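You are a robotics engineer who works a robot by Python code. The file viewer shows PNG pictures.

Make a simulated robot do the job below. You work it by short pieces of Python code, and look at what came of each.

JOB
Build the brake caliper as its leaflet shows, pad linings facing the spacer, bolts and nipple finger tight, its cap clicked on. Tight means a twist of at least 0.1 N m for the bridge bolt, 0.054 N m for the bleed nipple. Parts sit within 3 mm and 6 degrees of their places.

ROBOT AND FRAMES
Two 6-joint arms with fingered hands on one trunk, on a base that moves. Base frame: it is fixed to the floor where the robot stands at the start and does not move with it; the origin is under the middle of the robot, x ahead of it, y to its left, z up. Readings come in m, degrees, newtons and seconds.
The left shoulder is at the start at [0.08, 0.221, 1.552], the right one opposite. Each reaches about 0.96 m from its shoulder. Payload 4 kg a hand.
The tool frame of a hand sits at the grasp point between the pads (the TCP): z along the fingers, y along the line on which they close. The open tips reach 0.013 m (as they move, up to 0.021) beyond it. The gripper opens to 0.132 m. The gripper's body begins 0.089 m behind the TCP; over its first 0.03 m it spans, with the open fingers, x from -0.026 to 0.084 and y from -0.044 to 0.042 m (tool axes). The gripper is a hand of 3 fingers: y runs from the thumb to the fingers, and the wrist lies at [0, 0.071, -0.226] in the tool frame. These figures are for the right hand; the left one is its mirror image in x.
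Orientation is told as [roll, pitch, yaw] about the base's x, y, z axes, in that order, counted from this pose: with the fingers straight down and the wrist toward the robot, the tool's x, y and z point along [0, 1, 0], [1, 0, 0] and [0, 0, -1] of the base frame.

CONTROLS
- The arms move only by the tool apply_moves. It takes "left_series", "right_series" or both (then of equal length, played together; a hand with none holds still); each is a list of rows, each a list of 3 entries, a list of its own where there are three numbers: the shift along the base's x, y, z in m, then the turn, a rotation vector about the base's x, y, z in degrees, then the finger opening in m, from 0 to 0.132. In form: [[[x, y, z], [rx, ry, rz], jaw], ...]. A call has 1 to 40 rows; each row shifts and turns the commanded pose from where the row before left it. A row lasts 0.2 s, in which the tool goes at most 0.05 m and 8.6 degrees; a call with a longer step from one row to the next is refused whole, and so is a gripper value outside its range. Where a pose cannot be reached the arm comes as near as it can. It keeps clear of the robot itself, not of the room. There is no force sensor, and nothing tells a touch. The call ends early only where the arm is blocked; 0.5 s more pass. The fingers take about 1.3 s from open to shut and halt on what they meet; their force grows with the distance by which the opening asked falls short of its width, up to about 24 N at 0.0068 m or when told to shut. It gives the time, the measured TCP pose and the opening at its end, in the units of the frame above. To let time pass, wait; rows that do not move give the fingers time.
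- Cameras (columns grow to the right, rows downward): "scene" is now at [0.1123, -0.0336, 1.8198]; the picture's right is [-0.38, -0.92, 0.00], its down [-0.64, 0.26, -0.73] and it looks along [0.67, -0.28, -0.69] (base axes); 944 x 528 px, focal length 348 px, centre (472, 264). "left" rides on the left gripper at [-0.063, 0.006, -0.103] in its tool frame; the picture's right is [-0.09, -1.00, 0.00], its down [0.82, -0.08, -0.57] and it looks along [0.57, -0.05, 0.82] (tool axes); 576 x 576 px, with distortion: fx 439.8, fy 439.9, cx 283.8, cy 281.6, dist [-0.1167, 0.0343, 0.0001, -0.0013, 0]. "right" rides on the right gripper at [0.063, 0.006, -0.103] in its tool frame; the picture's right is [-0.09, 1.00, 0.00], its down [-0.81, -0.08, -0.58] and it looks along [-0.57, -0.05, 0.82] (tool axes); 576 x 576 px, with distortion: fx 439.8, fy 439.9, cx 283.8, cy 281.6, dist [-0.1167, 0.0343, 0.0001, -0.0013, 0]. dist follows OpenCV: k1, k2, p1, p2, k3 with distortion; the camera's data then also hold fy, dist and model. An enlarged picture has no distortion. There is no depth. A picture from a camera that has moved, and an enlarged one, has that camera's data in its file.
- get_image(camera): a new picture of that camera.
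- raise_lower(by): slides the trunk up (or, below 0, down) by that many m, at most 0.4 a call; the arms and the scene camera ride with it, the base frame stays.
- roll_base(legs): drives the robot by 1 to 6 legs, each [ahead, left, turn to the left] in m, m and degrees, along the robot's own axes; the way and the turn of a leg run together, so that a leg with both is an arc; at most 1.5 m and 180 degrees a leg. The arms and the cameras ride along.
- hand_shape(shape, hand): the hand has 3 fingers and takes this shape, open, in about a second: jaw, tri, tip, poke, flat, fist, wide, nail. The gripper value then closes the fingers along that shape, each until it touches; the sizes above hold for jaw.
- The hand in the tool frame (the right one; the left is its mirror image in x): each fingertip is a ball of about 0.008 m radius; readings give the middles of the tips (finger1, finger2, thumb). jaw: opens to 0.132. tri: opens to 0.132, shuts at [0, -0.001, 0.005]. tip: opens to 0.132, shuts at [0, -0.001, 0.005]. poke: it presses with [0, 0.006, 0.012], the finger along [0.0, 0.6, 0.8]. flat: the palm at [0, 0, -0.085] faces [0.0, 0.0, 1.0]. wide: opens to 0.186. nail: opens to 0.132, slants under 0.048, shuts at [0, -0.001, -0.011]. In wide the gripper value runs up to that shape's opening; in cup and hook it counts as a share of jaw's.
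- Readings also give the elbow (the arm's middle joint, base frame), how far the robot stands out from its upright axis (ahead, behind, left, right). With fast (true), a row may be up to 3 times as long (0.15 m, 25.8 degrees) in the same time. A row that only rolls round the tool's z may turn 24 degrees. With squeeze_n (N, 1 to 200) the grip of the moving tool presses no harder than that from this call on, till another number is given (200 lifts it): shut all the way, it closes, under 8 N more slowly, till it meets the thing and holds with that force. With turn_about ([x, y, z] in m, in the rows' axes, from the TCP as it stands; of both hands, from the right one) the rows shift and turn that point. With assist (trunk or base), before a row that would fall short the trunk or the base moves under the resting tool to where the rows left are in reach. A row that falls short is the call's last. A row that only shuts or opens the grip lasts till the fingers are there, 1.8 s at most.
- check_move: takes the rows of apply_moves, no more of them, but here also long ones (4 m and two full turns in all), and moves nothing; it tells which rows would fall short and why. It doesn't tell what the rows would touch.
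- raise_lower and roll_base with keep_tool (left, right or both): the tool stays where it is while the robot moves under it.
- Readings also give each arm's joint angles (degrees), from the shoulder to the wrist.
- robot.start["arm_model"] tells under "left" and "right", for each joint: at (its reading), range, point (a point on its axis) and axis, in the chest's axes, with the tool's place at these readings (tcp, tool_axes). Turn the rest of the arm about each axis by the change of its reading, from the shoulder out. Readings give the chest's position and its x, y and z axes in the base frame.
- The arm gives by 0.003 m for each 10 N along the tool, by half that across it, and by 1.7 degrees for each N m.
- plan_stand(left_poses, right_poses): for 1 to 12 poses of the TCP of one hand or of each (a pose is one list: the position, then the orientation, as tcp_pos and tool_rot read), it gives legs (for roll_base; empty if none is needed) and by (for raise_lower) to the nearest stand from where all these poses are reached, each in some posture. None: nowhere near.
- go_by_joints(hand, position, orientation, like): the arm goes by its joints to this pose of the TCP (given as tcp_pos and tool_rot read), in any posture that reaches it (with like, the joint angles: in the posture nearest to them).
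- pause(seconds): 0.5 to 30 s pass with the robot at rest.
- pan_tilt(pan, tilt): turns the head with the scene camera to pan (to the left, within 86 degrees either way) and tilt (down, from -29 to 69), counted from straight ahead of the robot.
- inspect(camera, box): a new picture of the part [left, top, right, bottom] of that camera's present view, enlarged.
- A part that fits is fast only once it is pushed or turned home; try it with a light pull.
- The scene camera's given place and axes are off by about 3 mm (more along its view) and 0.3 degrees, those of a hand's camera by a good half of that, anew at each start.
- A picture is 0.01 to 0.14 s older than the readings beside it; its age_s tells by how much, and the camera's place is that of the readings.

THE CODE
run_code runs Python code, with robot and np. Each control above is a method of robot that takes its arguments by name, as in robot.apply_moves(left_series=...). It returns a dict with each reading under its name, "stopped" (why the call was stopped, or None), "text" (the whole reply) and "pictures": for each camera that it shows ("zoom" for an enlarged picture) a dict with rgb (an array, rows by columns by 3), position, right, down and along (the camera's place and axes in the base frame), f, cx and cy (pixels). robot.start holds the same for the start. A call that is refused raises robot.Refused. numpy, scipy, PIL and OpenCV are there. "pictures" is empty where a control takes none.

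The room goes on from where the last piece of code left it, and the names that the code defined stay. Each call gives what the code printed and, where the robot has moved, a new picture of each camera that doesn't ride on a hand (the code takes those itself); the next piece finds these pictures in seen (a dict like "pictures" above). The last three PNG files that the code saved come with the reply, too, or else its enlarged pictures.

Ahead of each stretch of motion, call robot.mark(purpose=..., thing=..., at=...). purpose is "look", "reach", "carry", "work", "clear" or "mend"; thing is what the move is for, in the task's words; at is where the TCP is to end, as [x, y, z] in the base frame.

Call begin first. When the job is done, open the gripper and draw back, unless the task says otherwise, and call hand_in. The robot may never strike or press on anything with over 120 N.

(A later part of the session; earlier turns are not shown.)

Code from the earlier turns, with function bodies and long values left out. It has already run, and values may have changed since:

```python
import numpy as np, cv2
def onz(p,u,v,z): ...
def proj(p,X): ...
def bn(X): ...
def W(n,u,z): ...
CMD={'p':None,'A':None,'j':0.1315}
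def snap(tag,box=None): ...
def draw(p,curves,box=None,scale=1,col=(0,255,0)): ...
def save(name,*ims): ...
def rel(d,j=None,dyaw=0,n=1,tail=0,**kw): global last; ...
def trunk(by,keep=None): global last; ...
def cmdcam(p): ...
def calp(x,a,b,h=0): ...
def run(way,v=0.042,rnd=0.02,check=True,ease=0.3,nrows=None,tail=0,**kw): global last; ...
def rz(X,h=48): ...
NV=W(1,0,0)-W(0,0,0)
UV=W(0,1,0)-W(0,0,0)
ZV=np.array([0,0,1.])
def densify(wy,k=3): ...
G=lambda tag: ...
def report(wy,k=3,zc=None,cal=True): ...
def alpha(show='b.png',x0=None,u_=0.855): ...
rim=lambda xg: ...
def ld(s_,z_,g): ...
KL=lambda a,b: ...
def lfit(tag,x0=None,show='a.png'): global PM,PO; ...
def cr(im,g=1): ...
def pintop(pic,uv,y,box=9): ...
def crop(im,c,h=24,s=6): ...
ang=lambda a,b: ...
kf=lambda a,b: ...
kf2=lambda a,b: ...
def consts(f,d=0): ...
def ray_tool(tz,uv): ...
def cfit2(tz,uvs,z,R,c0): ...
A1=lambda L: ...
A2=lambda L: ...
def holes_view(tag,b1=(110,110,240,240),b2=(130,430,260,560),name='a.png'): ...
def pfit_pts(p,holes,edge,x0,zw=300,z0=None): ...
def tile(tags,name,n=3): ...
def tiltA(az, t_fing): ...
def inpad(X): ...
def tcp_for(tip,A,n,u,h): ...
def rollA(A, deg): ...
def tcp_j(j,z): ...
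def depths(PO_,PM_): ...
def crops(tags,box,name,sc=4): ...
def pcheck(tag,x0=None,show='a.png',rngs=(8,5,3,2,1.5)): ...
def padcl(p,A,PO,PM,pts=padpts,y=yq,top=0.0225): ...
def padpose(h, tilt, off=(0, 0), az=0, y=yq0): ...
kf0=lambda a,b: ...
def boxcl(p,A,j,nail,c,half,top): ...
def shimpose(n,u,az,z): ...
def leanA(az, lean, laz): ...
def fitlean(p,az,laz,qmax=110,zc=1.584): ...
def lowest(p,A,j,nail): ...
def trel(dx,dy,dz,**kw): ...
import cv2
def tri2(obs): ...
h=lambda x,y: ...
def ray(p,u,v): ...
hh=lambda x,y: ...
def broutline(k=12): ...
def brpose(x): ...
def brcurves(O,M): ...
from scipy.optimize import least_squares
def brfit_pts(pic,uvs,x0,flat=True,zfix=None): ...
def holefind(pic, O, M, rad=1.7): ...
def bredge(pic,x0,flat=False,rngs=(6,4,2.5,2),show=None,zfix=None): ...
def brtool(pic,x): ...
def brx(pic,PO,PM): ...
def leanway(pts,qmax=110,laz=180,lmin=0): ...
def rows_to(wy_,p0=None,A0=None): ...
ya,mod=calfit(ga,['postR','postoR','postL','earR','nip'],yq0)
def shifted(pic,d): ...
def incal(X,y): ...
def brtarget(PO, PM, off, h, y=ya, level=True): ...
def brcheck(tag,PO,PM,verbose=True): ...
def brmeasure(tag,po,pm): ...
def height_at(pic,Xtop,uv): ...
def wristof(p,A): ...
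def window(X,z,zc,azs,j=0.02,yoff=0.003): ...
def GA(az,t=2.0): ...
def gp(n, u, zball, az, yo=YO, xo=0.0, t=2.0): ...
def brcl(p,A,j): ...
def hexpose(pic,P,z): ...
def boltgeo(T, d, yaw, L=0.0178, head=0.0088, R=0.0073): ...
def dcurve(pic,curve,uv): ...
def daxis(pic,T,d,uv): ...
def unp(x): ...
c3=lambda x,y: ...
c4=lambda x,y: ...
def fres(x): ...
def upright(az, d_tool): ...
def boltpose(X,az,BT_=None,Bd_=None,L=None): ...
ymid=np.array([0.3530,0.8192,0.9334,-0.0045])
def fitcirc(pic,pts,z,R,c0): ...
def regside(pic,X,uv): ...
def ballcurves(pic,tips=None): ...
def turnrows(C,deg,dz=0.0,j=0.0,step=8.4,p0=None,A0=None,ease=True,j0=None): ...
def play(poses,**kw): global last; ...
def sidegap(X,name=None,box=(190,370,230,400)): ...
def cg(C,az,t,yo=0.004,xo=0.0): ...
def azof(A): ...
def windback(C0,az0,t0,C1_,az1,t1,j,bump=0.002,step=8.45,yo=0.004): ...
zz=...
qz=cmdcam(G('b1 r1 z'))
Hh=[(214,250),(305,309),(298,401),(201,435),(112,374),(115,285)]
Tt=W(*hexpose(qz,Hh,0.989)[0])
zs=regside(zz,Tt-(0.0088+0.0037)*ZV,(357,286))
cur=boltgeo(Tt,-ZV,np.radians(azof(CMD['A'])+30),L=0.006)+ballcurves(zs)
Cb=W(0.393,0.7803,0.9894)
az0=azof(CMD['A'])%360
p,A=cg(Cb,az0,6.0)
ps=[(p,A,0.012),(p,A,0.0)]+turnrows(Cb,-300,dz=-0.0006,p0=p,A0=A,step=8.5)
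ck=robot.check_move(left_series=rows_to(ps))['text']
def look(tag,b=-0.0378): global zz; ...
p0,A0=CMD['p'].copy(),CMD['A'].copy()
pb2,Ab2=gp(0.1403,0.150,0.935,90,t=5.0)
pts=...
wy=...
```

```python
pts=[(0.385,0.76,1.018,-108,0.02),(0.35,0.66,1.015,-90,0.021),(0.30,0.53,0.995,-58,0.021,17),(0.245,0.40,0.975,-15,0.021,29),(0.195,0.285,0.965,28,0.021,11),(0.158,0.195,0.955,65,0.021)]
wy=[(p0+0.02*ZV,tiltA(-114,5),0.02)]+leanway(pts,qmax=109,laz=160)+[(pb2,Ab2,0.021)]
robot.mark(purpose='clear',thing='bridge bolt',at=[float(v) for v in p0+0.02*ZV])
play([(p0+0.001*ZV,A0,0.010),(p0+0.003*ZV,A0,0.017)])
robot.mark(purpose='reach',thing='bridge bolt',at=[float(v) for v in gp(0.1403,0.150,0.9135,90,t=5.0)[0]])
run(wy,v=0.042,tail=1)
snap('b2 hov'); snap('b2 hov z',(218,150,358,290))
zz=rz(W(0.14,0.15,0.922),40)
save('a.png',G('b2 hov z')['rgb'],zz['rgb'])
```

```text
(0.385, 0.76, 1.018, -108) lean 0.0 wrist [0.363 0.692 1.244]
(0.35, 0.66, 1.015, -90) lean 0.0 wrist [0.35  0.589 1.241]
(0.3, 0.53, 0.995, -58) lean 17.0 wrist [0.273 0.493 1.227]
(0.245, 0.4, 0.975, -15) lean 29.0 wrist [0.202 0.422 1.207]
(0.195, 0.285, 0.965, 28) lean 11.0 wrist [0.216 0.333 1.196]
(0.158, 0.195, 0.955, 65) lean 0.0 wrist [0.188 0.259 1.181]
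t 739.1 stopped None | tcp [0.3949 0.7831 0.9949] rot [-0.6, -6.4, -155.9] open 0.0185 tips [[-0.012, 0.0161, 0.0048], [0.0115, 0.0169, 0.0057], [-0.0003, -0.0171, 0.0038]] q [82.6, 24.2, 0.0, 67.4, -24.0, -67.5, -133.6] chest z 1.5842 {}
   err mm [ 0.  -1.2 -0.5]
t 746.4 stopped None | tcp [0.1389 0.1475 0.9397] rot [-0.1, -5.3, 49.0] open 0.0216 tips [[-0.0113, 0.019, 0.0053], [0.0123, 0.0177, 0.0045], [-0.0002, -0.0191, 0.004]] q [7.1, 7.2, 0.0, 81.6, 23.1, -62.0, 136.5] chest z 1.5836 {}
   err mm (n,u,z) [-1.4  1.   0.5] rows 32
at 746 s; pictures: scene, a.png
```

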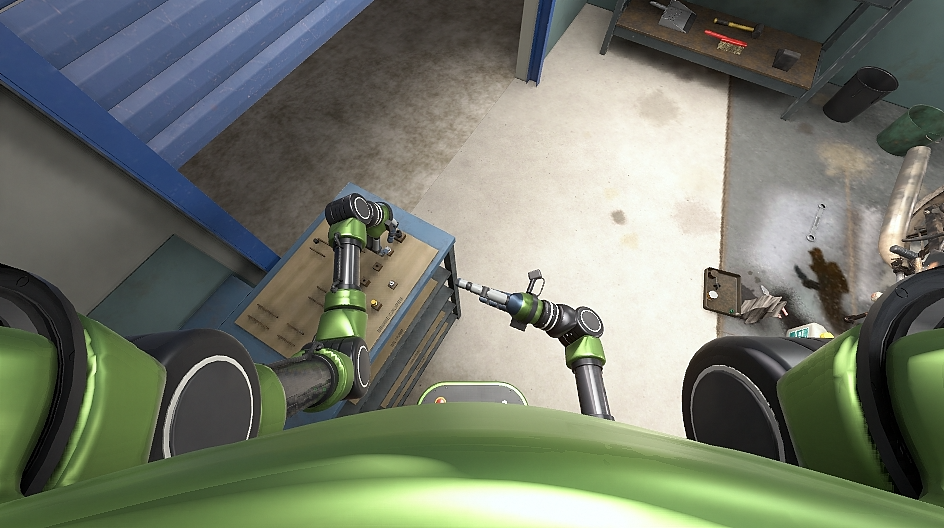

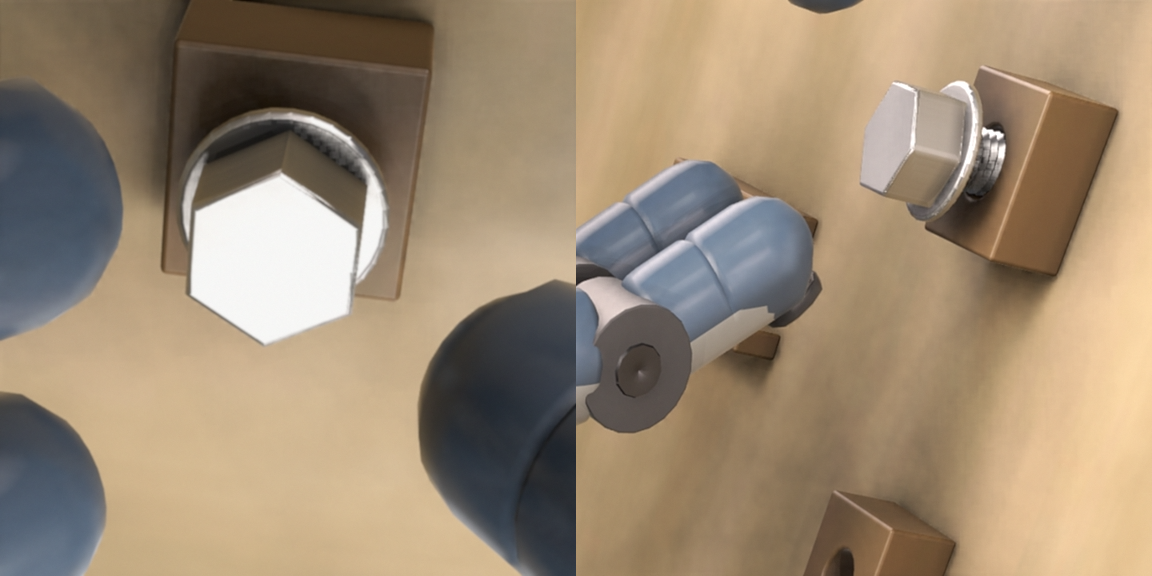

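```python
qz=cmdcam(G('b2 hov z')); Hh=[(280,170),(360,226),(351,314),(265,346),(186,293),(193,211)]
for z in [0.916,0.917,0.918,0.919]: print(z,hexpose(qz,Hh,z))
print('block',np.mean([bn(onz(qz,*q,0.9013)) for q in [(176,40),(431,70),(398,299),(162,271)]],0),bn(onz(qz,434,22,0.8904)),bn(onz(qz,431,70,0.9013)))
c=hexpose(qz,Hh,0.9175)[0]
pg,Ag=gp(c[0],c[1],0.9135,90.5,t=5.0,yo=0.0035)
run([(pg+0.011*ZV,Ag,0.021),(pg,Ag,0.021)],nrows=4,tail=1)
snap('b2 low z',(218,170,358,310))
zz=rz(W(0.14,0.15,0.915),40)
save('a.png',G('b2 low z')['rgb'],zz['rgb'])
```

```text
0.916 (array([0.1388, 0.149 , 0.916 ]), 0.007469915967751487, np.float64(0.5354587858070458))
0.917 (array([0.1393, 0.1489, 0.917 ]), 0.00741058459763222, np.float64(0.5354587858068522))
0.918 (array([0.1398, 0.1489, 0.918 ]), 0.007351253227512945, np.float64(0.5354587858070269))
0.919 (array([0.1403, 0.1488, 0.919 ]), 0.00729192185739368, np.float64(0.5354587858068169))
block [0.1398 0.1488 0.9013] [0.1505 0.1384 0.8904] [0.1502 0.1384 0.9013]
t 747.5 stopped None | tcp [0.139  0.1448 0.9179] rot [0.1, -5.3, 49.7] open 0.0216 tips [[-0.0113, 0.019, 0.0053], [0.0123, 0.0177, 0.0045], [-0.0002, -0.0191, 0.004]] q [6.9, 8.0, 0.0, 76.9, 23.7, -58.2, 135.5] chest z 1.5836 {}
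   err mm (n,u,z) [-0.6 -0.3  0.2] rows 5
at 748 s; pictures: scene, a.png
```

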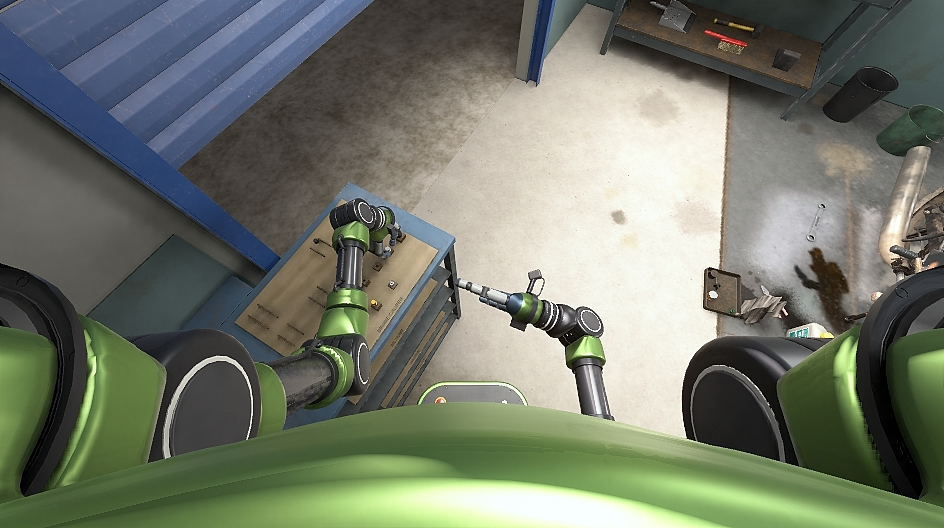

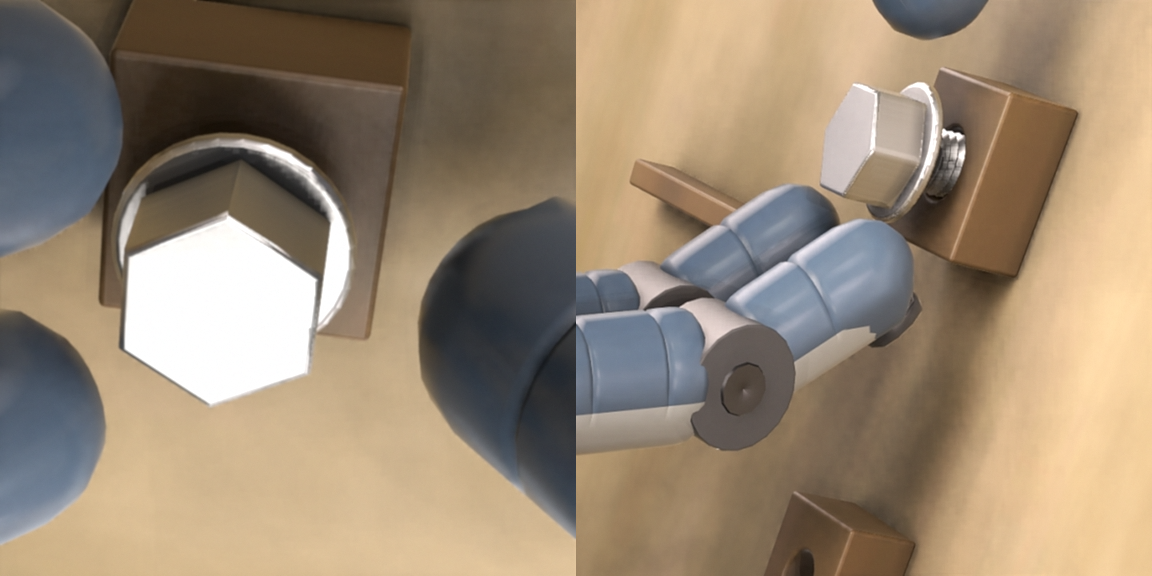

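```python
ql=cmdcam(G('b2 low z')); Hl=[(227,213),(319,276),(310,372),(210,405),(121,347),(128,258)]
X,e=tri2([(qz,*np.mean(Hh,0)),(ql,*np.mean(Hl,0))]); print(bn(X),e)
for z in [0.916,0.917,0.918,0.919]: print(z,hexpose(ql,Hl,z))
tipsN=[[-0.012,0.0188,0.005],[0.012,0.0188,0.005],[0,-0.0196,0.004]]
def regany(pic,X,uv):
    o,d=ray(pic,*uv); P=o+d*((X-o)@d); return shifted(pic,X-P)
ims=[]
for z in (0.918,):
    Tt=W(*hexpose(ql,Hl,z)[0]); cs=np.mean([(278,85),(300,94),(296,150),(268,196),(245,183),(249,128)],0)
    zs=regany(zz,Tt,cs)
    ims.append(draw(zs,boltgeo(Tt,-ZV,0,head=0.0098)+ballcurves(zs,tipsN),box=(150,0,450,360),scale=3))
save('a.png',draw(ql,ballcurves(ql,tipsN)+boltgeo(Tt,-ZV,0,head=0.0098)[:3],scale=2)); save('b.png',*ims)
```

```text
[0.143  0.1488 0.9241] [np.float64(0.00020132750283195173), np.float64(0.000201327502832097)]
0.916 (array([0.1381, 0.1496, 0.916 ]), 0.007458032689873798, np.float64(0.637602499305571))
0.917 (array([0.1387, 0.1495, 0.917 ]), 0.007386572845484964, np.float64(0.6376024993055913))
0.918 (array([0.1393, 0.1494, 0.918 ]), 0.0073151130010961655, np.float64(0.6376024993055591))
0.919 (array([0.1399, 0.1494, 0.919 ]), 0.007243653156707327, np.float64(0.6376024993056387))
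at 748 s; pictures: a.png, b.png
```

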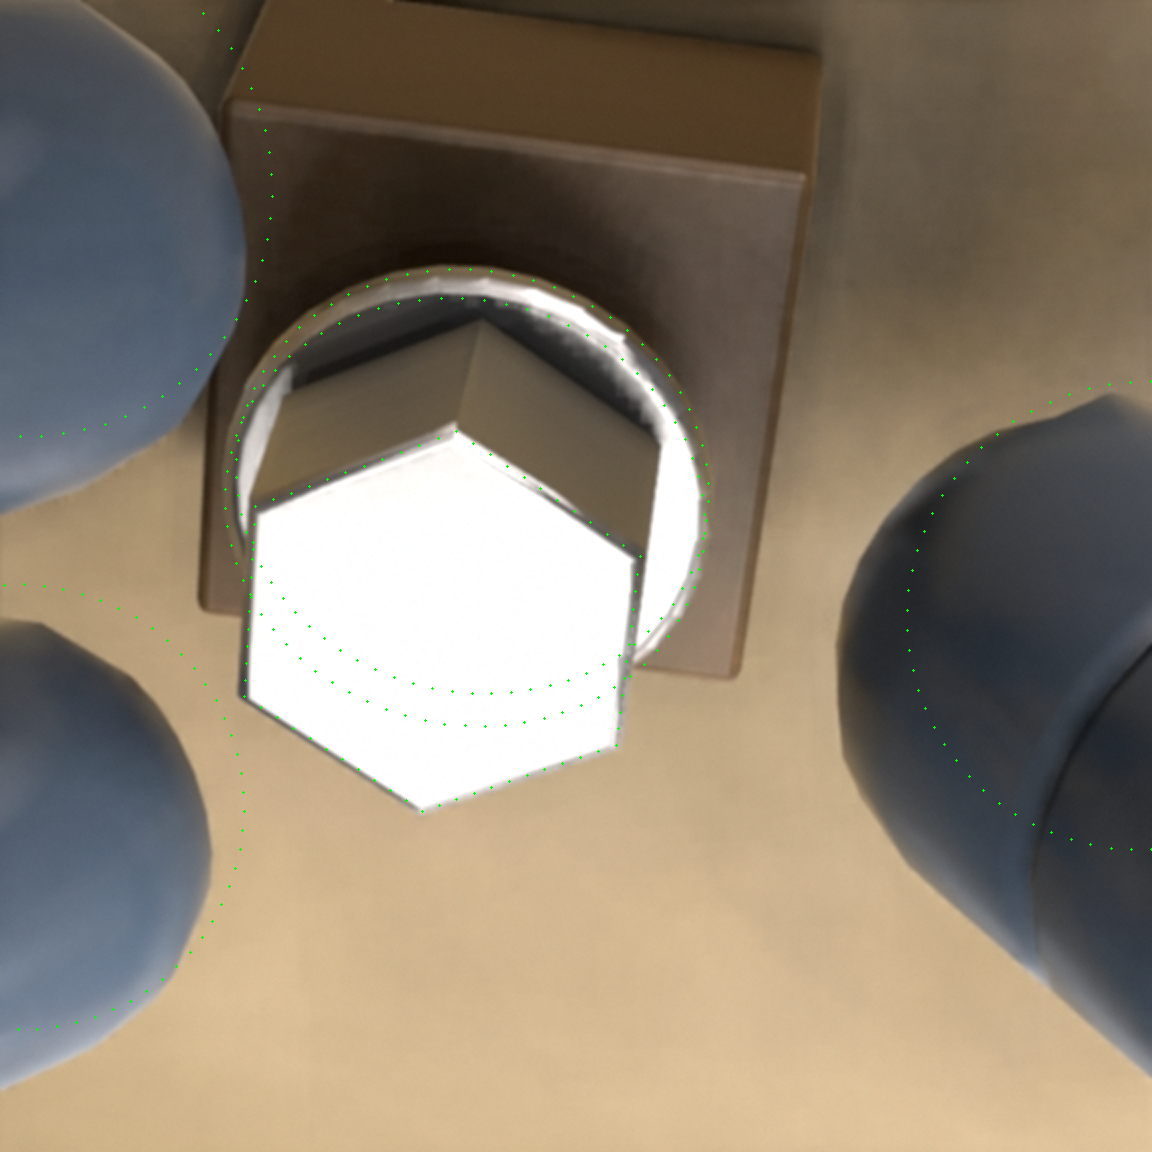

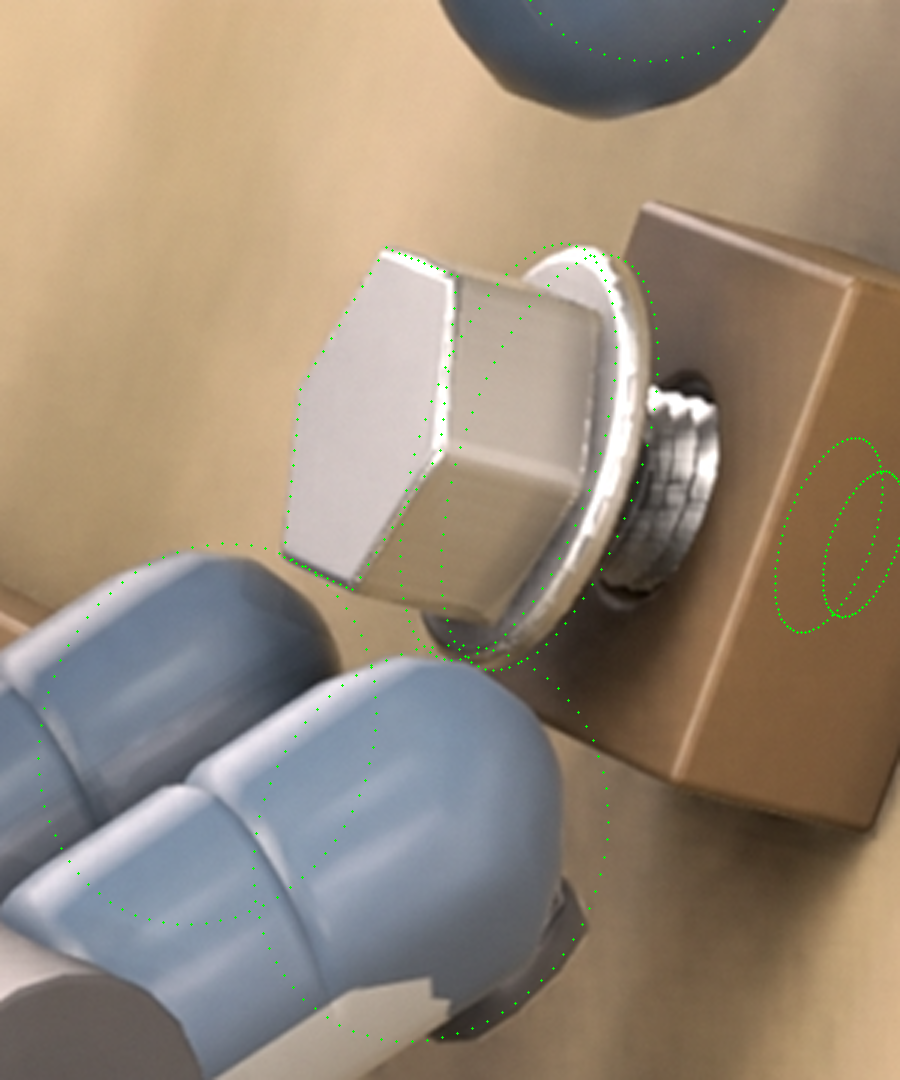

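```python
rel([0,0,0],j=0.0,n=1,tail=1,squeeze_n=12)
snap('b2 closed z',(218,170,358,310))
robot.mark(purpose='carry',thing='bridge bolt',at=[float(v) for v in calp(ya,0.0388,0.0378,0.06)])
run([(CMD['p']+0.008*ZV,CMD['A'],0),(CMD['p']+0.026*ZV,CMD['A'],0)],nrows=4,tail=1)
snap('b2 lifted z',(218,170,358,310))
zz=rz(W(0.14,0.15,0.932),40)
save('a.png',G('b2 closed z')['rgb'],G('b2 lifted z')['rgb'],zz['rgb'])
```

```text
t 749.2 stopped None | tcp [0.1394 0.1447 0.9178] rot [0.1, -5.3, 49.7] open 0.004 tips [[-0.0117, 0.0087, 0.0052], [0.0115, 0.007, 0.0047], [-0.0001, -0.0103, 0.0032]] q [6.9, 8.0, 0.0, 76.9, 23.7, -58.2, 135.5] chest z 1.5836 {}
   err mm [-0.3 -0.4  0.1]
t 750.6 stopped None | tcp [0.1398 0.1458 0.944 ] rot [0.2, -5.3, 49.5] open 0.0044 tips [[-0.0115, 0.0075, 0.0043], [0.0115, 0.007, 0.0047], [-0.0001, -0.0103, 0.0032]] q [6.9, 7.3, 0.0, 82.1, 22.7, -62.3, 137.6] chest z 1.5836 {}
   err mm (n,u,z) [0.2 0.8 0.3] rows 5
at 751 s; pictures: scene, a.png
```

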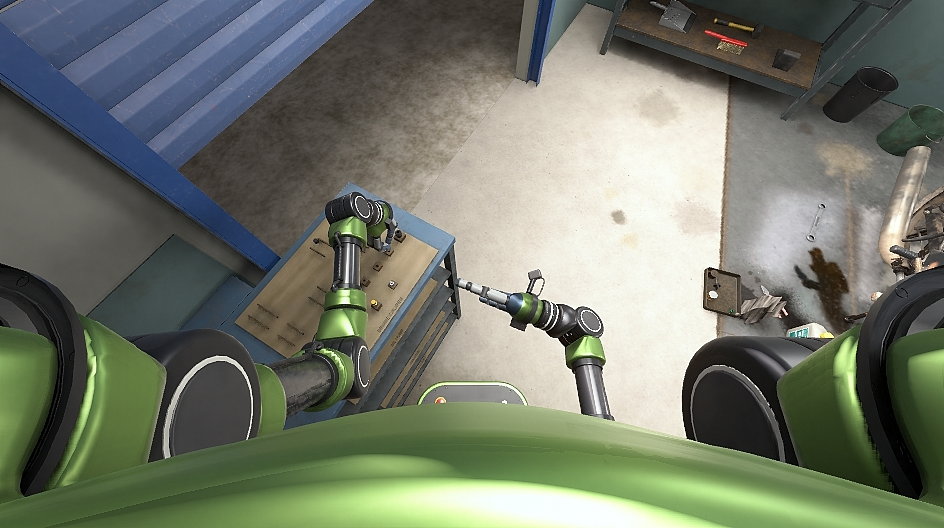

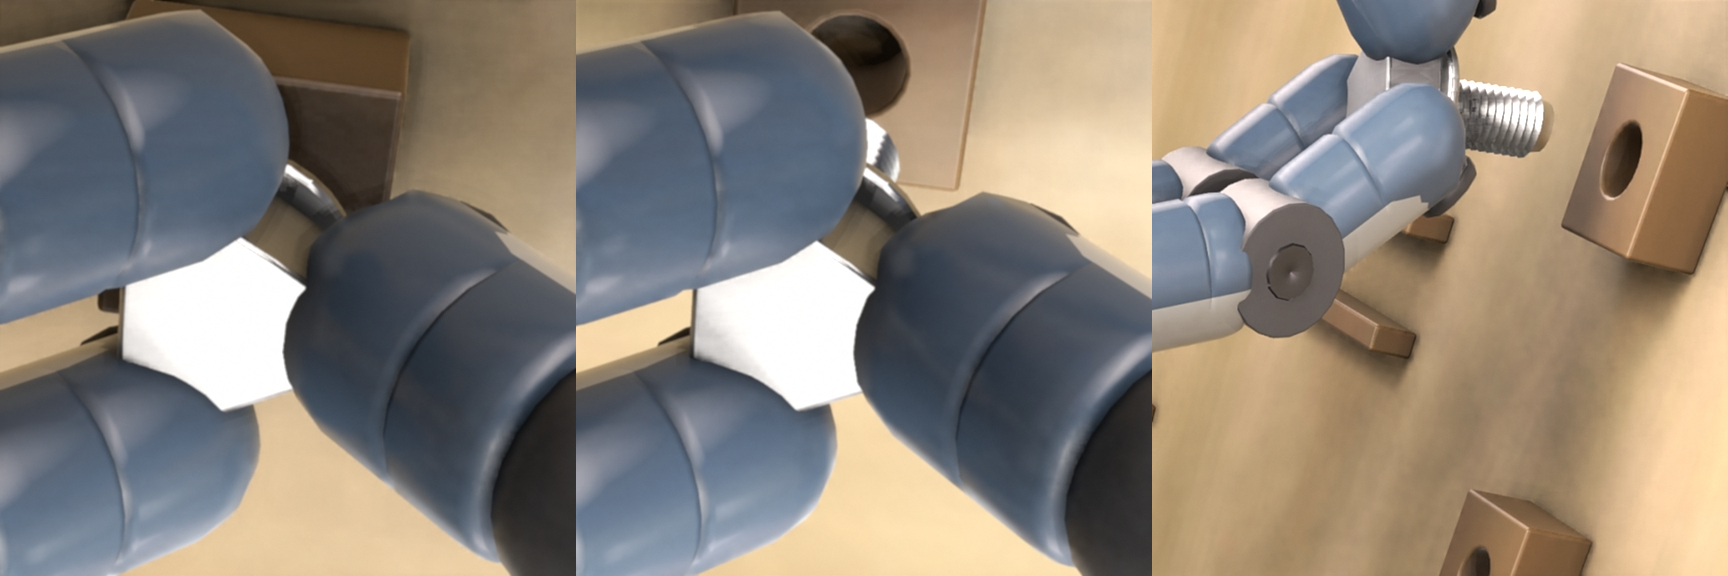

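```python
Bd2=np.array([0.005,-0.168,0.986]); Bd2/=np.linalg.norm(Bd2); BT2=np.array([0.0004,0.0046,-0.0003]); BL=0.028
ph,Ah=boltpose(calp(ymid,0.0390+0.0012,0.0378,0.045+0.010),188,BT2,Bd2)
wy=[(W(0.147,0.17,0.965),upright(92,Bd2),0),(W(0.19,0.29,0.995),upright(100,Bd2),0),(W(0.28,0.48,1.02),upright(125,Bd2),0),(W(0.36,0.65,1.033),upright(153,Bd2),0),(W(0.392,0.80,1.031),upright(178,Bd2),0),(ph,Ah,0)]
report([(CMD['p'],CMD['A'],0.004)]+[(p,A,0.004) for p,A,_ in wy],k=2,zc=1.583)
ck=robot.check_move(left_series=rows_to(densify([(CMD['p'],CMD['A'],0)]+wy,3)[1:]))['text']; print(ck[:60])
if ck.startswith('every'):
    run(wy,v=0.03,tail=2)
    snap('b2 cal hov'); snap('b2 cal z',(218,170,358,310))
    zz=rz(calp(ymid,0.0388,0.0378,0.056),16)
    save('a.png',G('b2 cal hov')['rgb'],np.clip(G('b2 cal z')['rgb']*1.4,0,255).astype(np.uint8),zz['rgb'])
```

```text
q6 [61, 61, 65, 68, 73, 77, 80, 83, 82, 79, 75, 70, 66, 62]
D [593, 593, 584, 575, 541, 513, 497, 502, 525, 562, 592, 629, 647, 665]
fore [281, 281, 280, 279, 266, 253, 206, 144, 94, 60, 47, 54, 57, 61]
{'house': 0.0709, 'stack': 0.0645, 'pins': 0.0306, 'posts': 0.0382, 'boss': 0.1075, 'ears': 0.081, 'base': 0.1001, 'rib': 0.147, 'board': -0.0682, 'wall': 0.0383}
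every row is in reach
left fingertips at the last pose, as n
t 758.9 stopped None | tcp [0.3961 0.8577 1.0145] rot [-0.6, -9.9, 146.9] open 0.0045 tips [[-0.0115, 0.0075, 0.0043], [0.0115, 0.007, 0.0047], [-0.0002, -0.0094, 0.002]] q [93.0, 32.1, 0.0, 58.2, 13.6, -63.0, 151.1] chest z 1.5829 {}
   err mm (n,u,z) [-1.7 -0.1 -0.8] rows 37
at 759 s; pictures: scene, a.png
```

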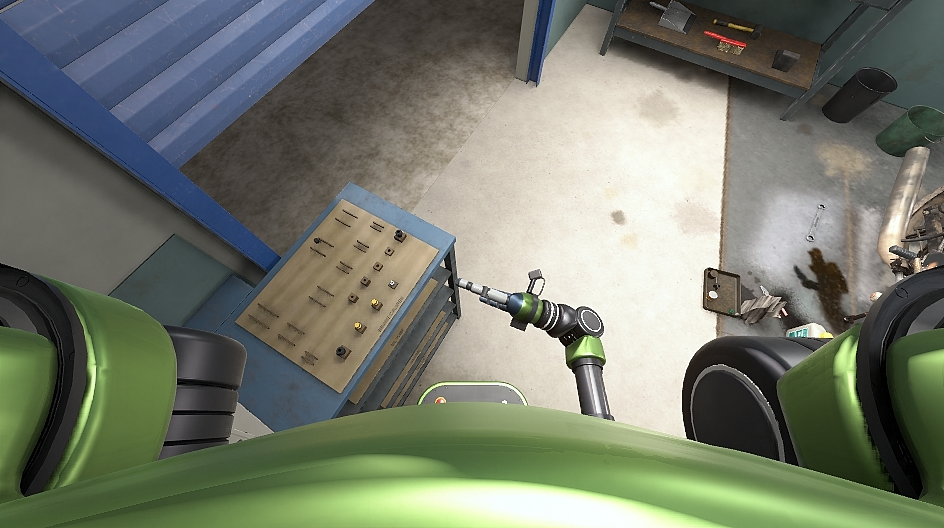

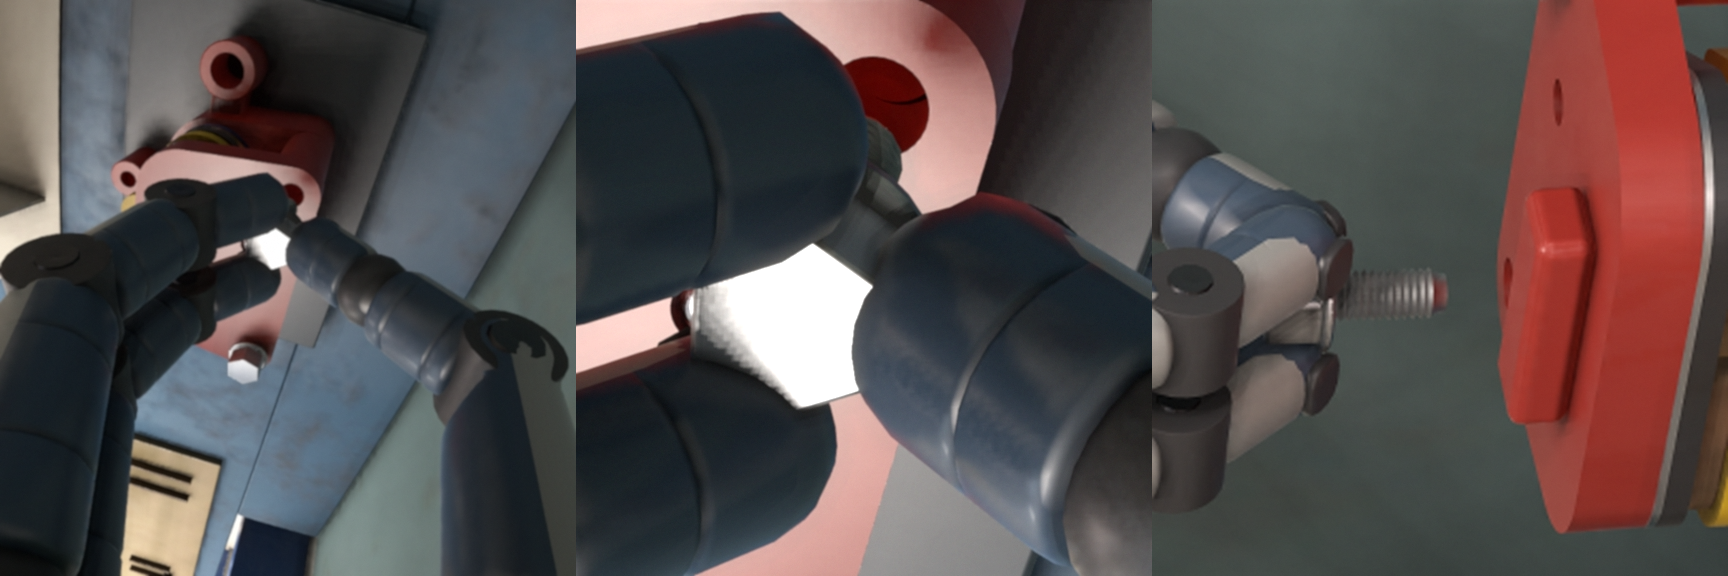

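```python
qz=cmdcam(G('b2 cal z'))
T=CMD['p']+CMD['A']@BT2; d=CMD['A']@Bd2; tip=T+d*BL
def latoff(pic,X,uv_tip,uv_hole):
    zs=regany(pic,X,uv_tip); v=X-zs['position']; lat=np.cross(v,ZV); lat/=np.linalg.norm(lat)
    s=least_squares(lambda t:proj(zs,X+t[0]*lat+t[1]*ZV)-np.array(uv_hole),[0,0],x_scale=0.001); return s.x,np.array([lat@NV,lat@UV])
(lo,gap),lat=latoff(zz,tip,(1444-1152,292),(1509-1152,285)); print(lo,gap,lat)
ch=fitcirc(qz,[(275,62),(303,57),(335,72),(352,105),(345,135),(328,151)],tip[2]+gap,0.0042,tip)
cb=fitcirc(qz,[(292,118),(315,135),(326,162)],tip[2]+0.002,0.0039,tip)
print(ch-cb,(ch-cb)@lat,cb-bn(tip)[:2])
```

```text
0.000650092324177772 -0.01012330678895356 [ 0.7426 -0.6698]
[ 0.0003 -0.0003] 0.0003797692322750939 [-0.0003  0.0006]
at 759 s; pictures: none, as the robot has not moved
```

```python
trunk(-0.0088,'right')
snap('b2 in0 z',(218,170,358,310))
zz=rz(calp(ymid,0.0388,0.0378,0.050),16)
im=cv2.resize(np.clip(G('b2 in0 z')['rgb']*2.0,0,255).astype(np.uint8)[80:240,250:380],None,fx=6,fy=6,interpolation=cv2.INTER_CUBIC)
im2=cv2.resize(zz['rgb'][230:350,240:380],None,fx=8,fy=8,interpolation=cv2.INTER_CUBIC)
save('a.png',im,im2)
```

```text
t 759.7 stopped None | tcp [0.3975 0.8582 1.0054] rot [-0.6, -9.8, 146.9] open 0.0045 tips [[-0.0115, 0.0075, 0.0043], [0.0115, 0.007, 0.0047], [-0.0002, -0.0094, 0.002]] q [93.0, 32.3, 0.0, 57.4, 13.6, -62.4, 150.9] chest z 1.5778 {}
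   err mm [-0.2  0.3 -1.1] [-0.829, 0.011]
at 760 s; pictures: scene, a.png
```

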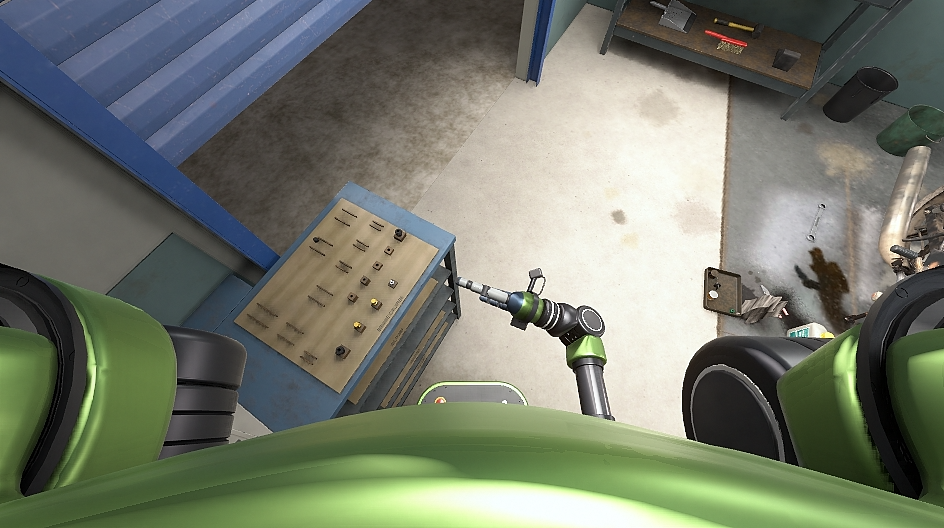

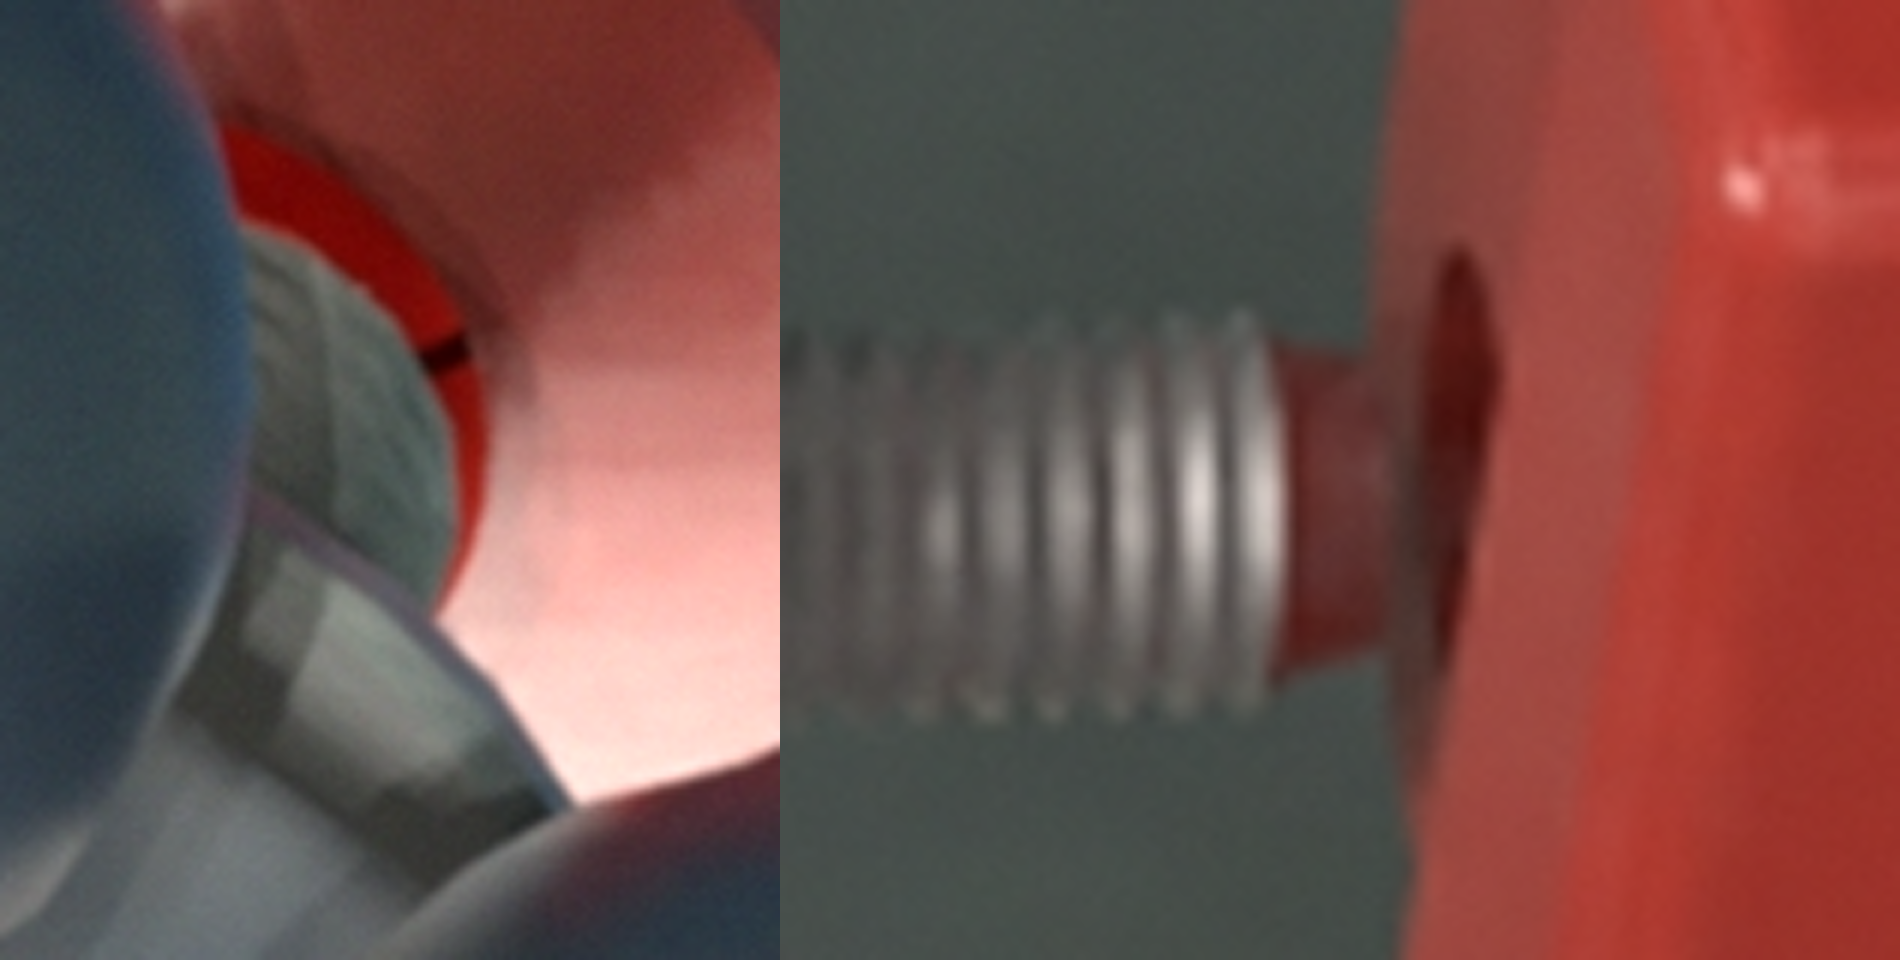

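```python
qz=cmdcam(G('b2 in0 z'))
T=CMD['p']+CMD['A']@BT2; d=CMD['A']@Bd2; tip=T+d*BL
c6=lambda x,y:(250+(x+.5)/6-.5,80+(y+.5)/6-.5)
ch=fitcirc(qz,[c6(220,125),c6(400,240),c6(490,430),c6(445,600)],tip[2]-0.0014,0.0043,tip)
cb=fitcirc(qz,[c6(240,222),c6(380,300),c6(455,480),c6(445,580)],tip[2]+0.002,0.0039,tip)
o=ch-cb; print(o,o@lat)
o=o+lat*(0.0009-o@lat)*0.6; print(o)
if np.linalg.norm(o)<0.0016:
    dxy=o[0]*NV+o[1]*UV; p0,A0=CMD['p'].copy(),CMD['A'].copy()
    play([(p0+dxy-z*ZV,A0,0.0) for z in (0.0005,0.003,0.006,0.009,0.012,0.0145,0.0155,0.0155)])
    look('b2 in1',0.0378)
```

```text
[-0.0003 -0.0008] 0.0003281121130269593
[-0.    -0.001]
t 761.4 stopped None | tcp [0.3971 0.8574 0.9907] rot [-0.6, -9.9, 146.9] open 0.0046 tips [[-0.012, 0.0077, 0.0048], [0.0115, 0.007, 0.0047], [-0.0002, -0.0094, 0.002]] q [92.9, 32.7, 0.0, 54.3, 13.9, -59.7, 150.3] chest z 1.5779 {}
   err mm [-0.6  0.6 -0.3]
at 761 s; pictures: scene, a.png, b.png
```

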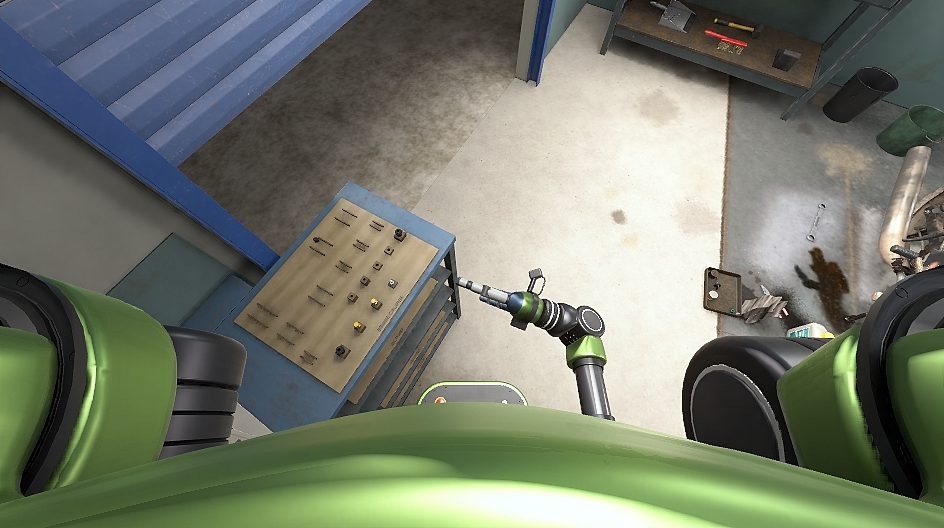

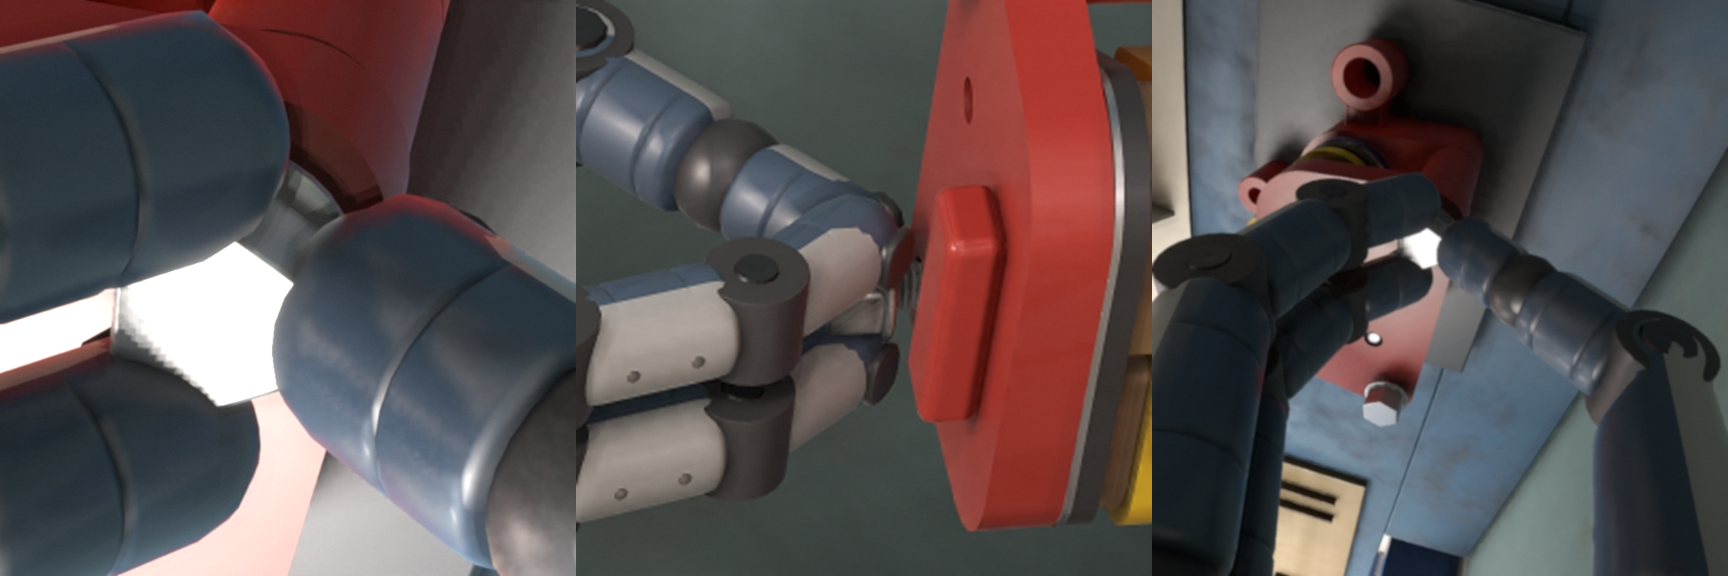

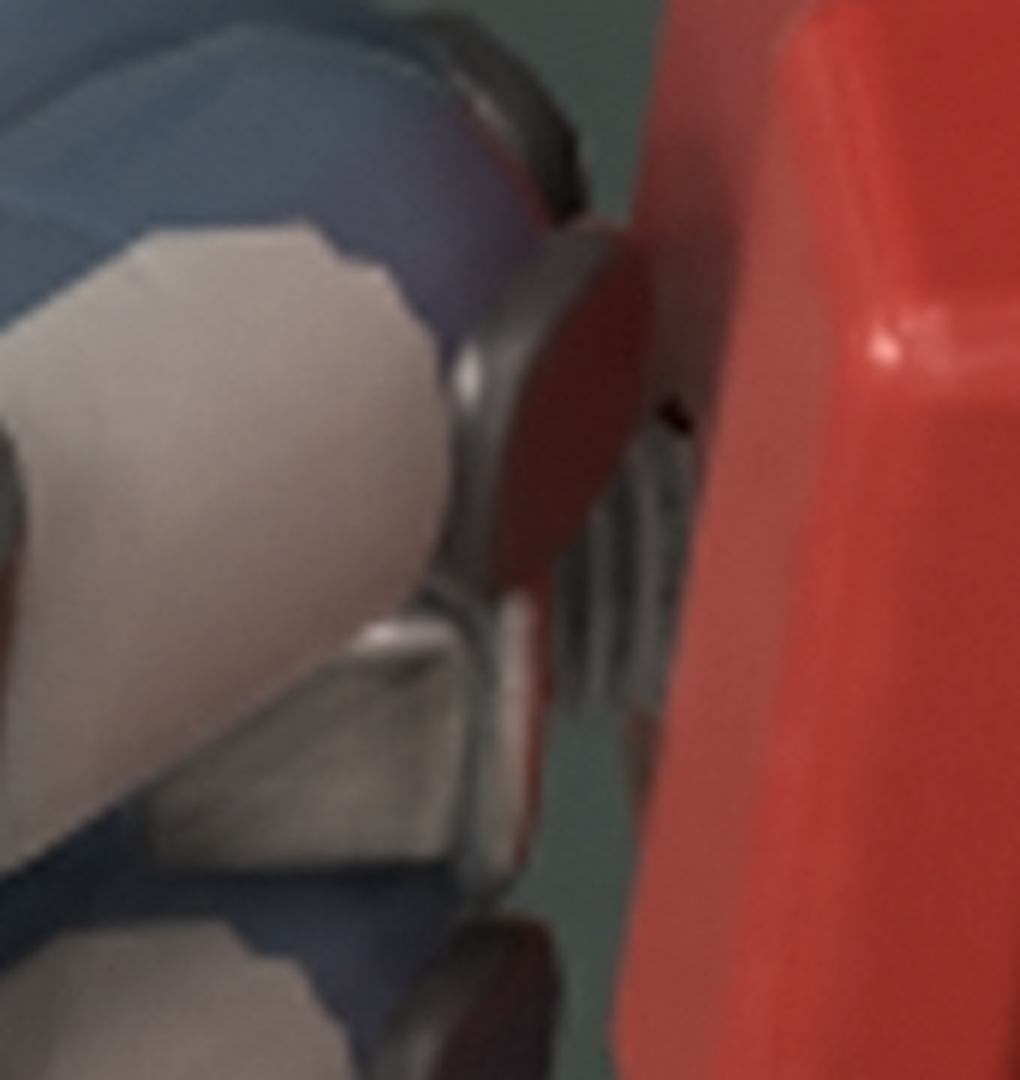

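```python
C2=CMD['p']+CMD['A']@np.array([0.0,0.0038,0.004]); print(bn(C2))
robot.mark(purpose='work',thing='bridge bolt',at=[float(v) for v in CMD['p']])
p0=CMD['p']-0.0004*ZV
ps=turnrows(C2,-303,p0=p0,step=8.5); ps.append(ps[-1])
ck=robot.check_move(left_series=rows_to(ps))['text']; print(ck[:300])
report([(p,A,0.004) for p,A,_ in ps[::3]],k=1,zc=1.576)
if ck.startswith('every'):
    play(ps); look('b2 t1',0.0378)
```

```text
[0.3933 0.8562 0.9877]
every row is in reach
left fingertips at the last pose, as now bent (base frame): [[1.238, 0.019, 0.987], [1.248, -0.003, 0.986], [1.258, 0.015, 0.987]]
q6 [60, 69, 79, 90, 98, 103, 104, 103, 98, 90, 80, 70, 62]
D [671, 677, 687, 697, 706, 713, 715, 714, 708, 699, 689, 680, 673]
fore [47, 51, 58, 69, 82, 94, 102, 100, 89, 76, 64, 54, 49]
{'house': 0.0459, 'stack': 0.0374, 'pins': 0.0049, 'posts': 0.0131, 'boss': 0.0809, 'ears': 0.0544, 'base': 0.0754, 'rib': 0.1349, 'board': 0.102, 'wall': 0.0202}
t 769.5 stopped None | tcp [0.3944 0.8606 0.9897] rot [-0.4, -9.9, -155.9] open 0.0043 tips [[-0.012, 0.0072, 0.0052], [0.0119, 0.007, 0.0036], [-0.0002, -0.0094, 0.002]] q [90.6, 33.5, 0.0, 53.2, -18.7, -62.3, -140.9] chest z 1.575 {}
   err mm [-0.8  0.4 -0.9]
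at 770 s; pictures: scene, a.png, b.png
```

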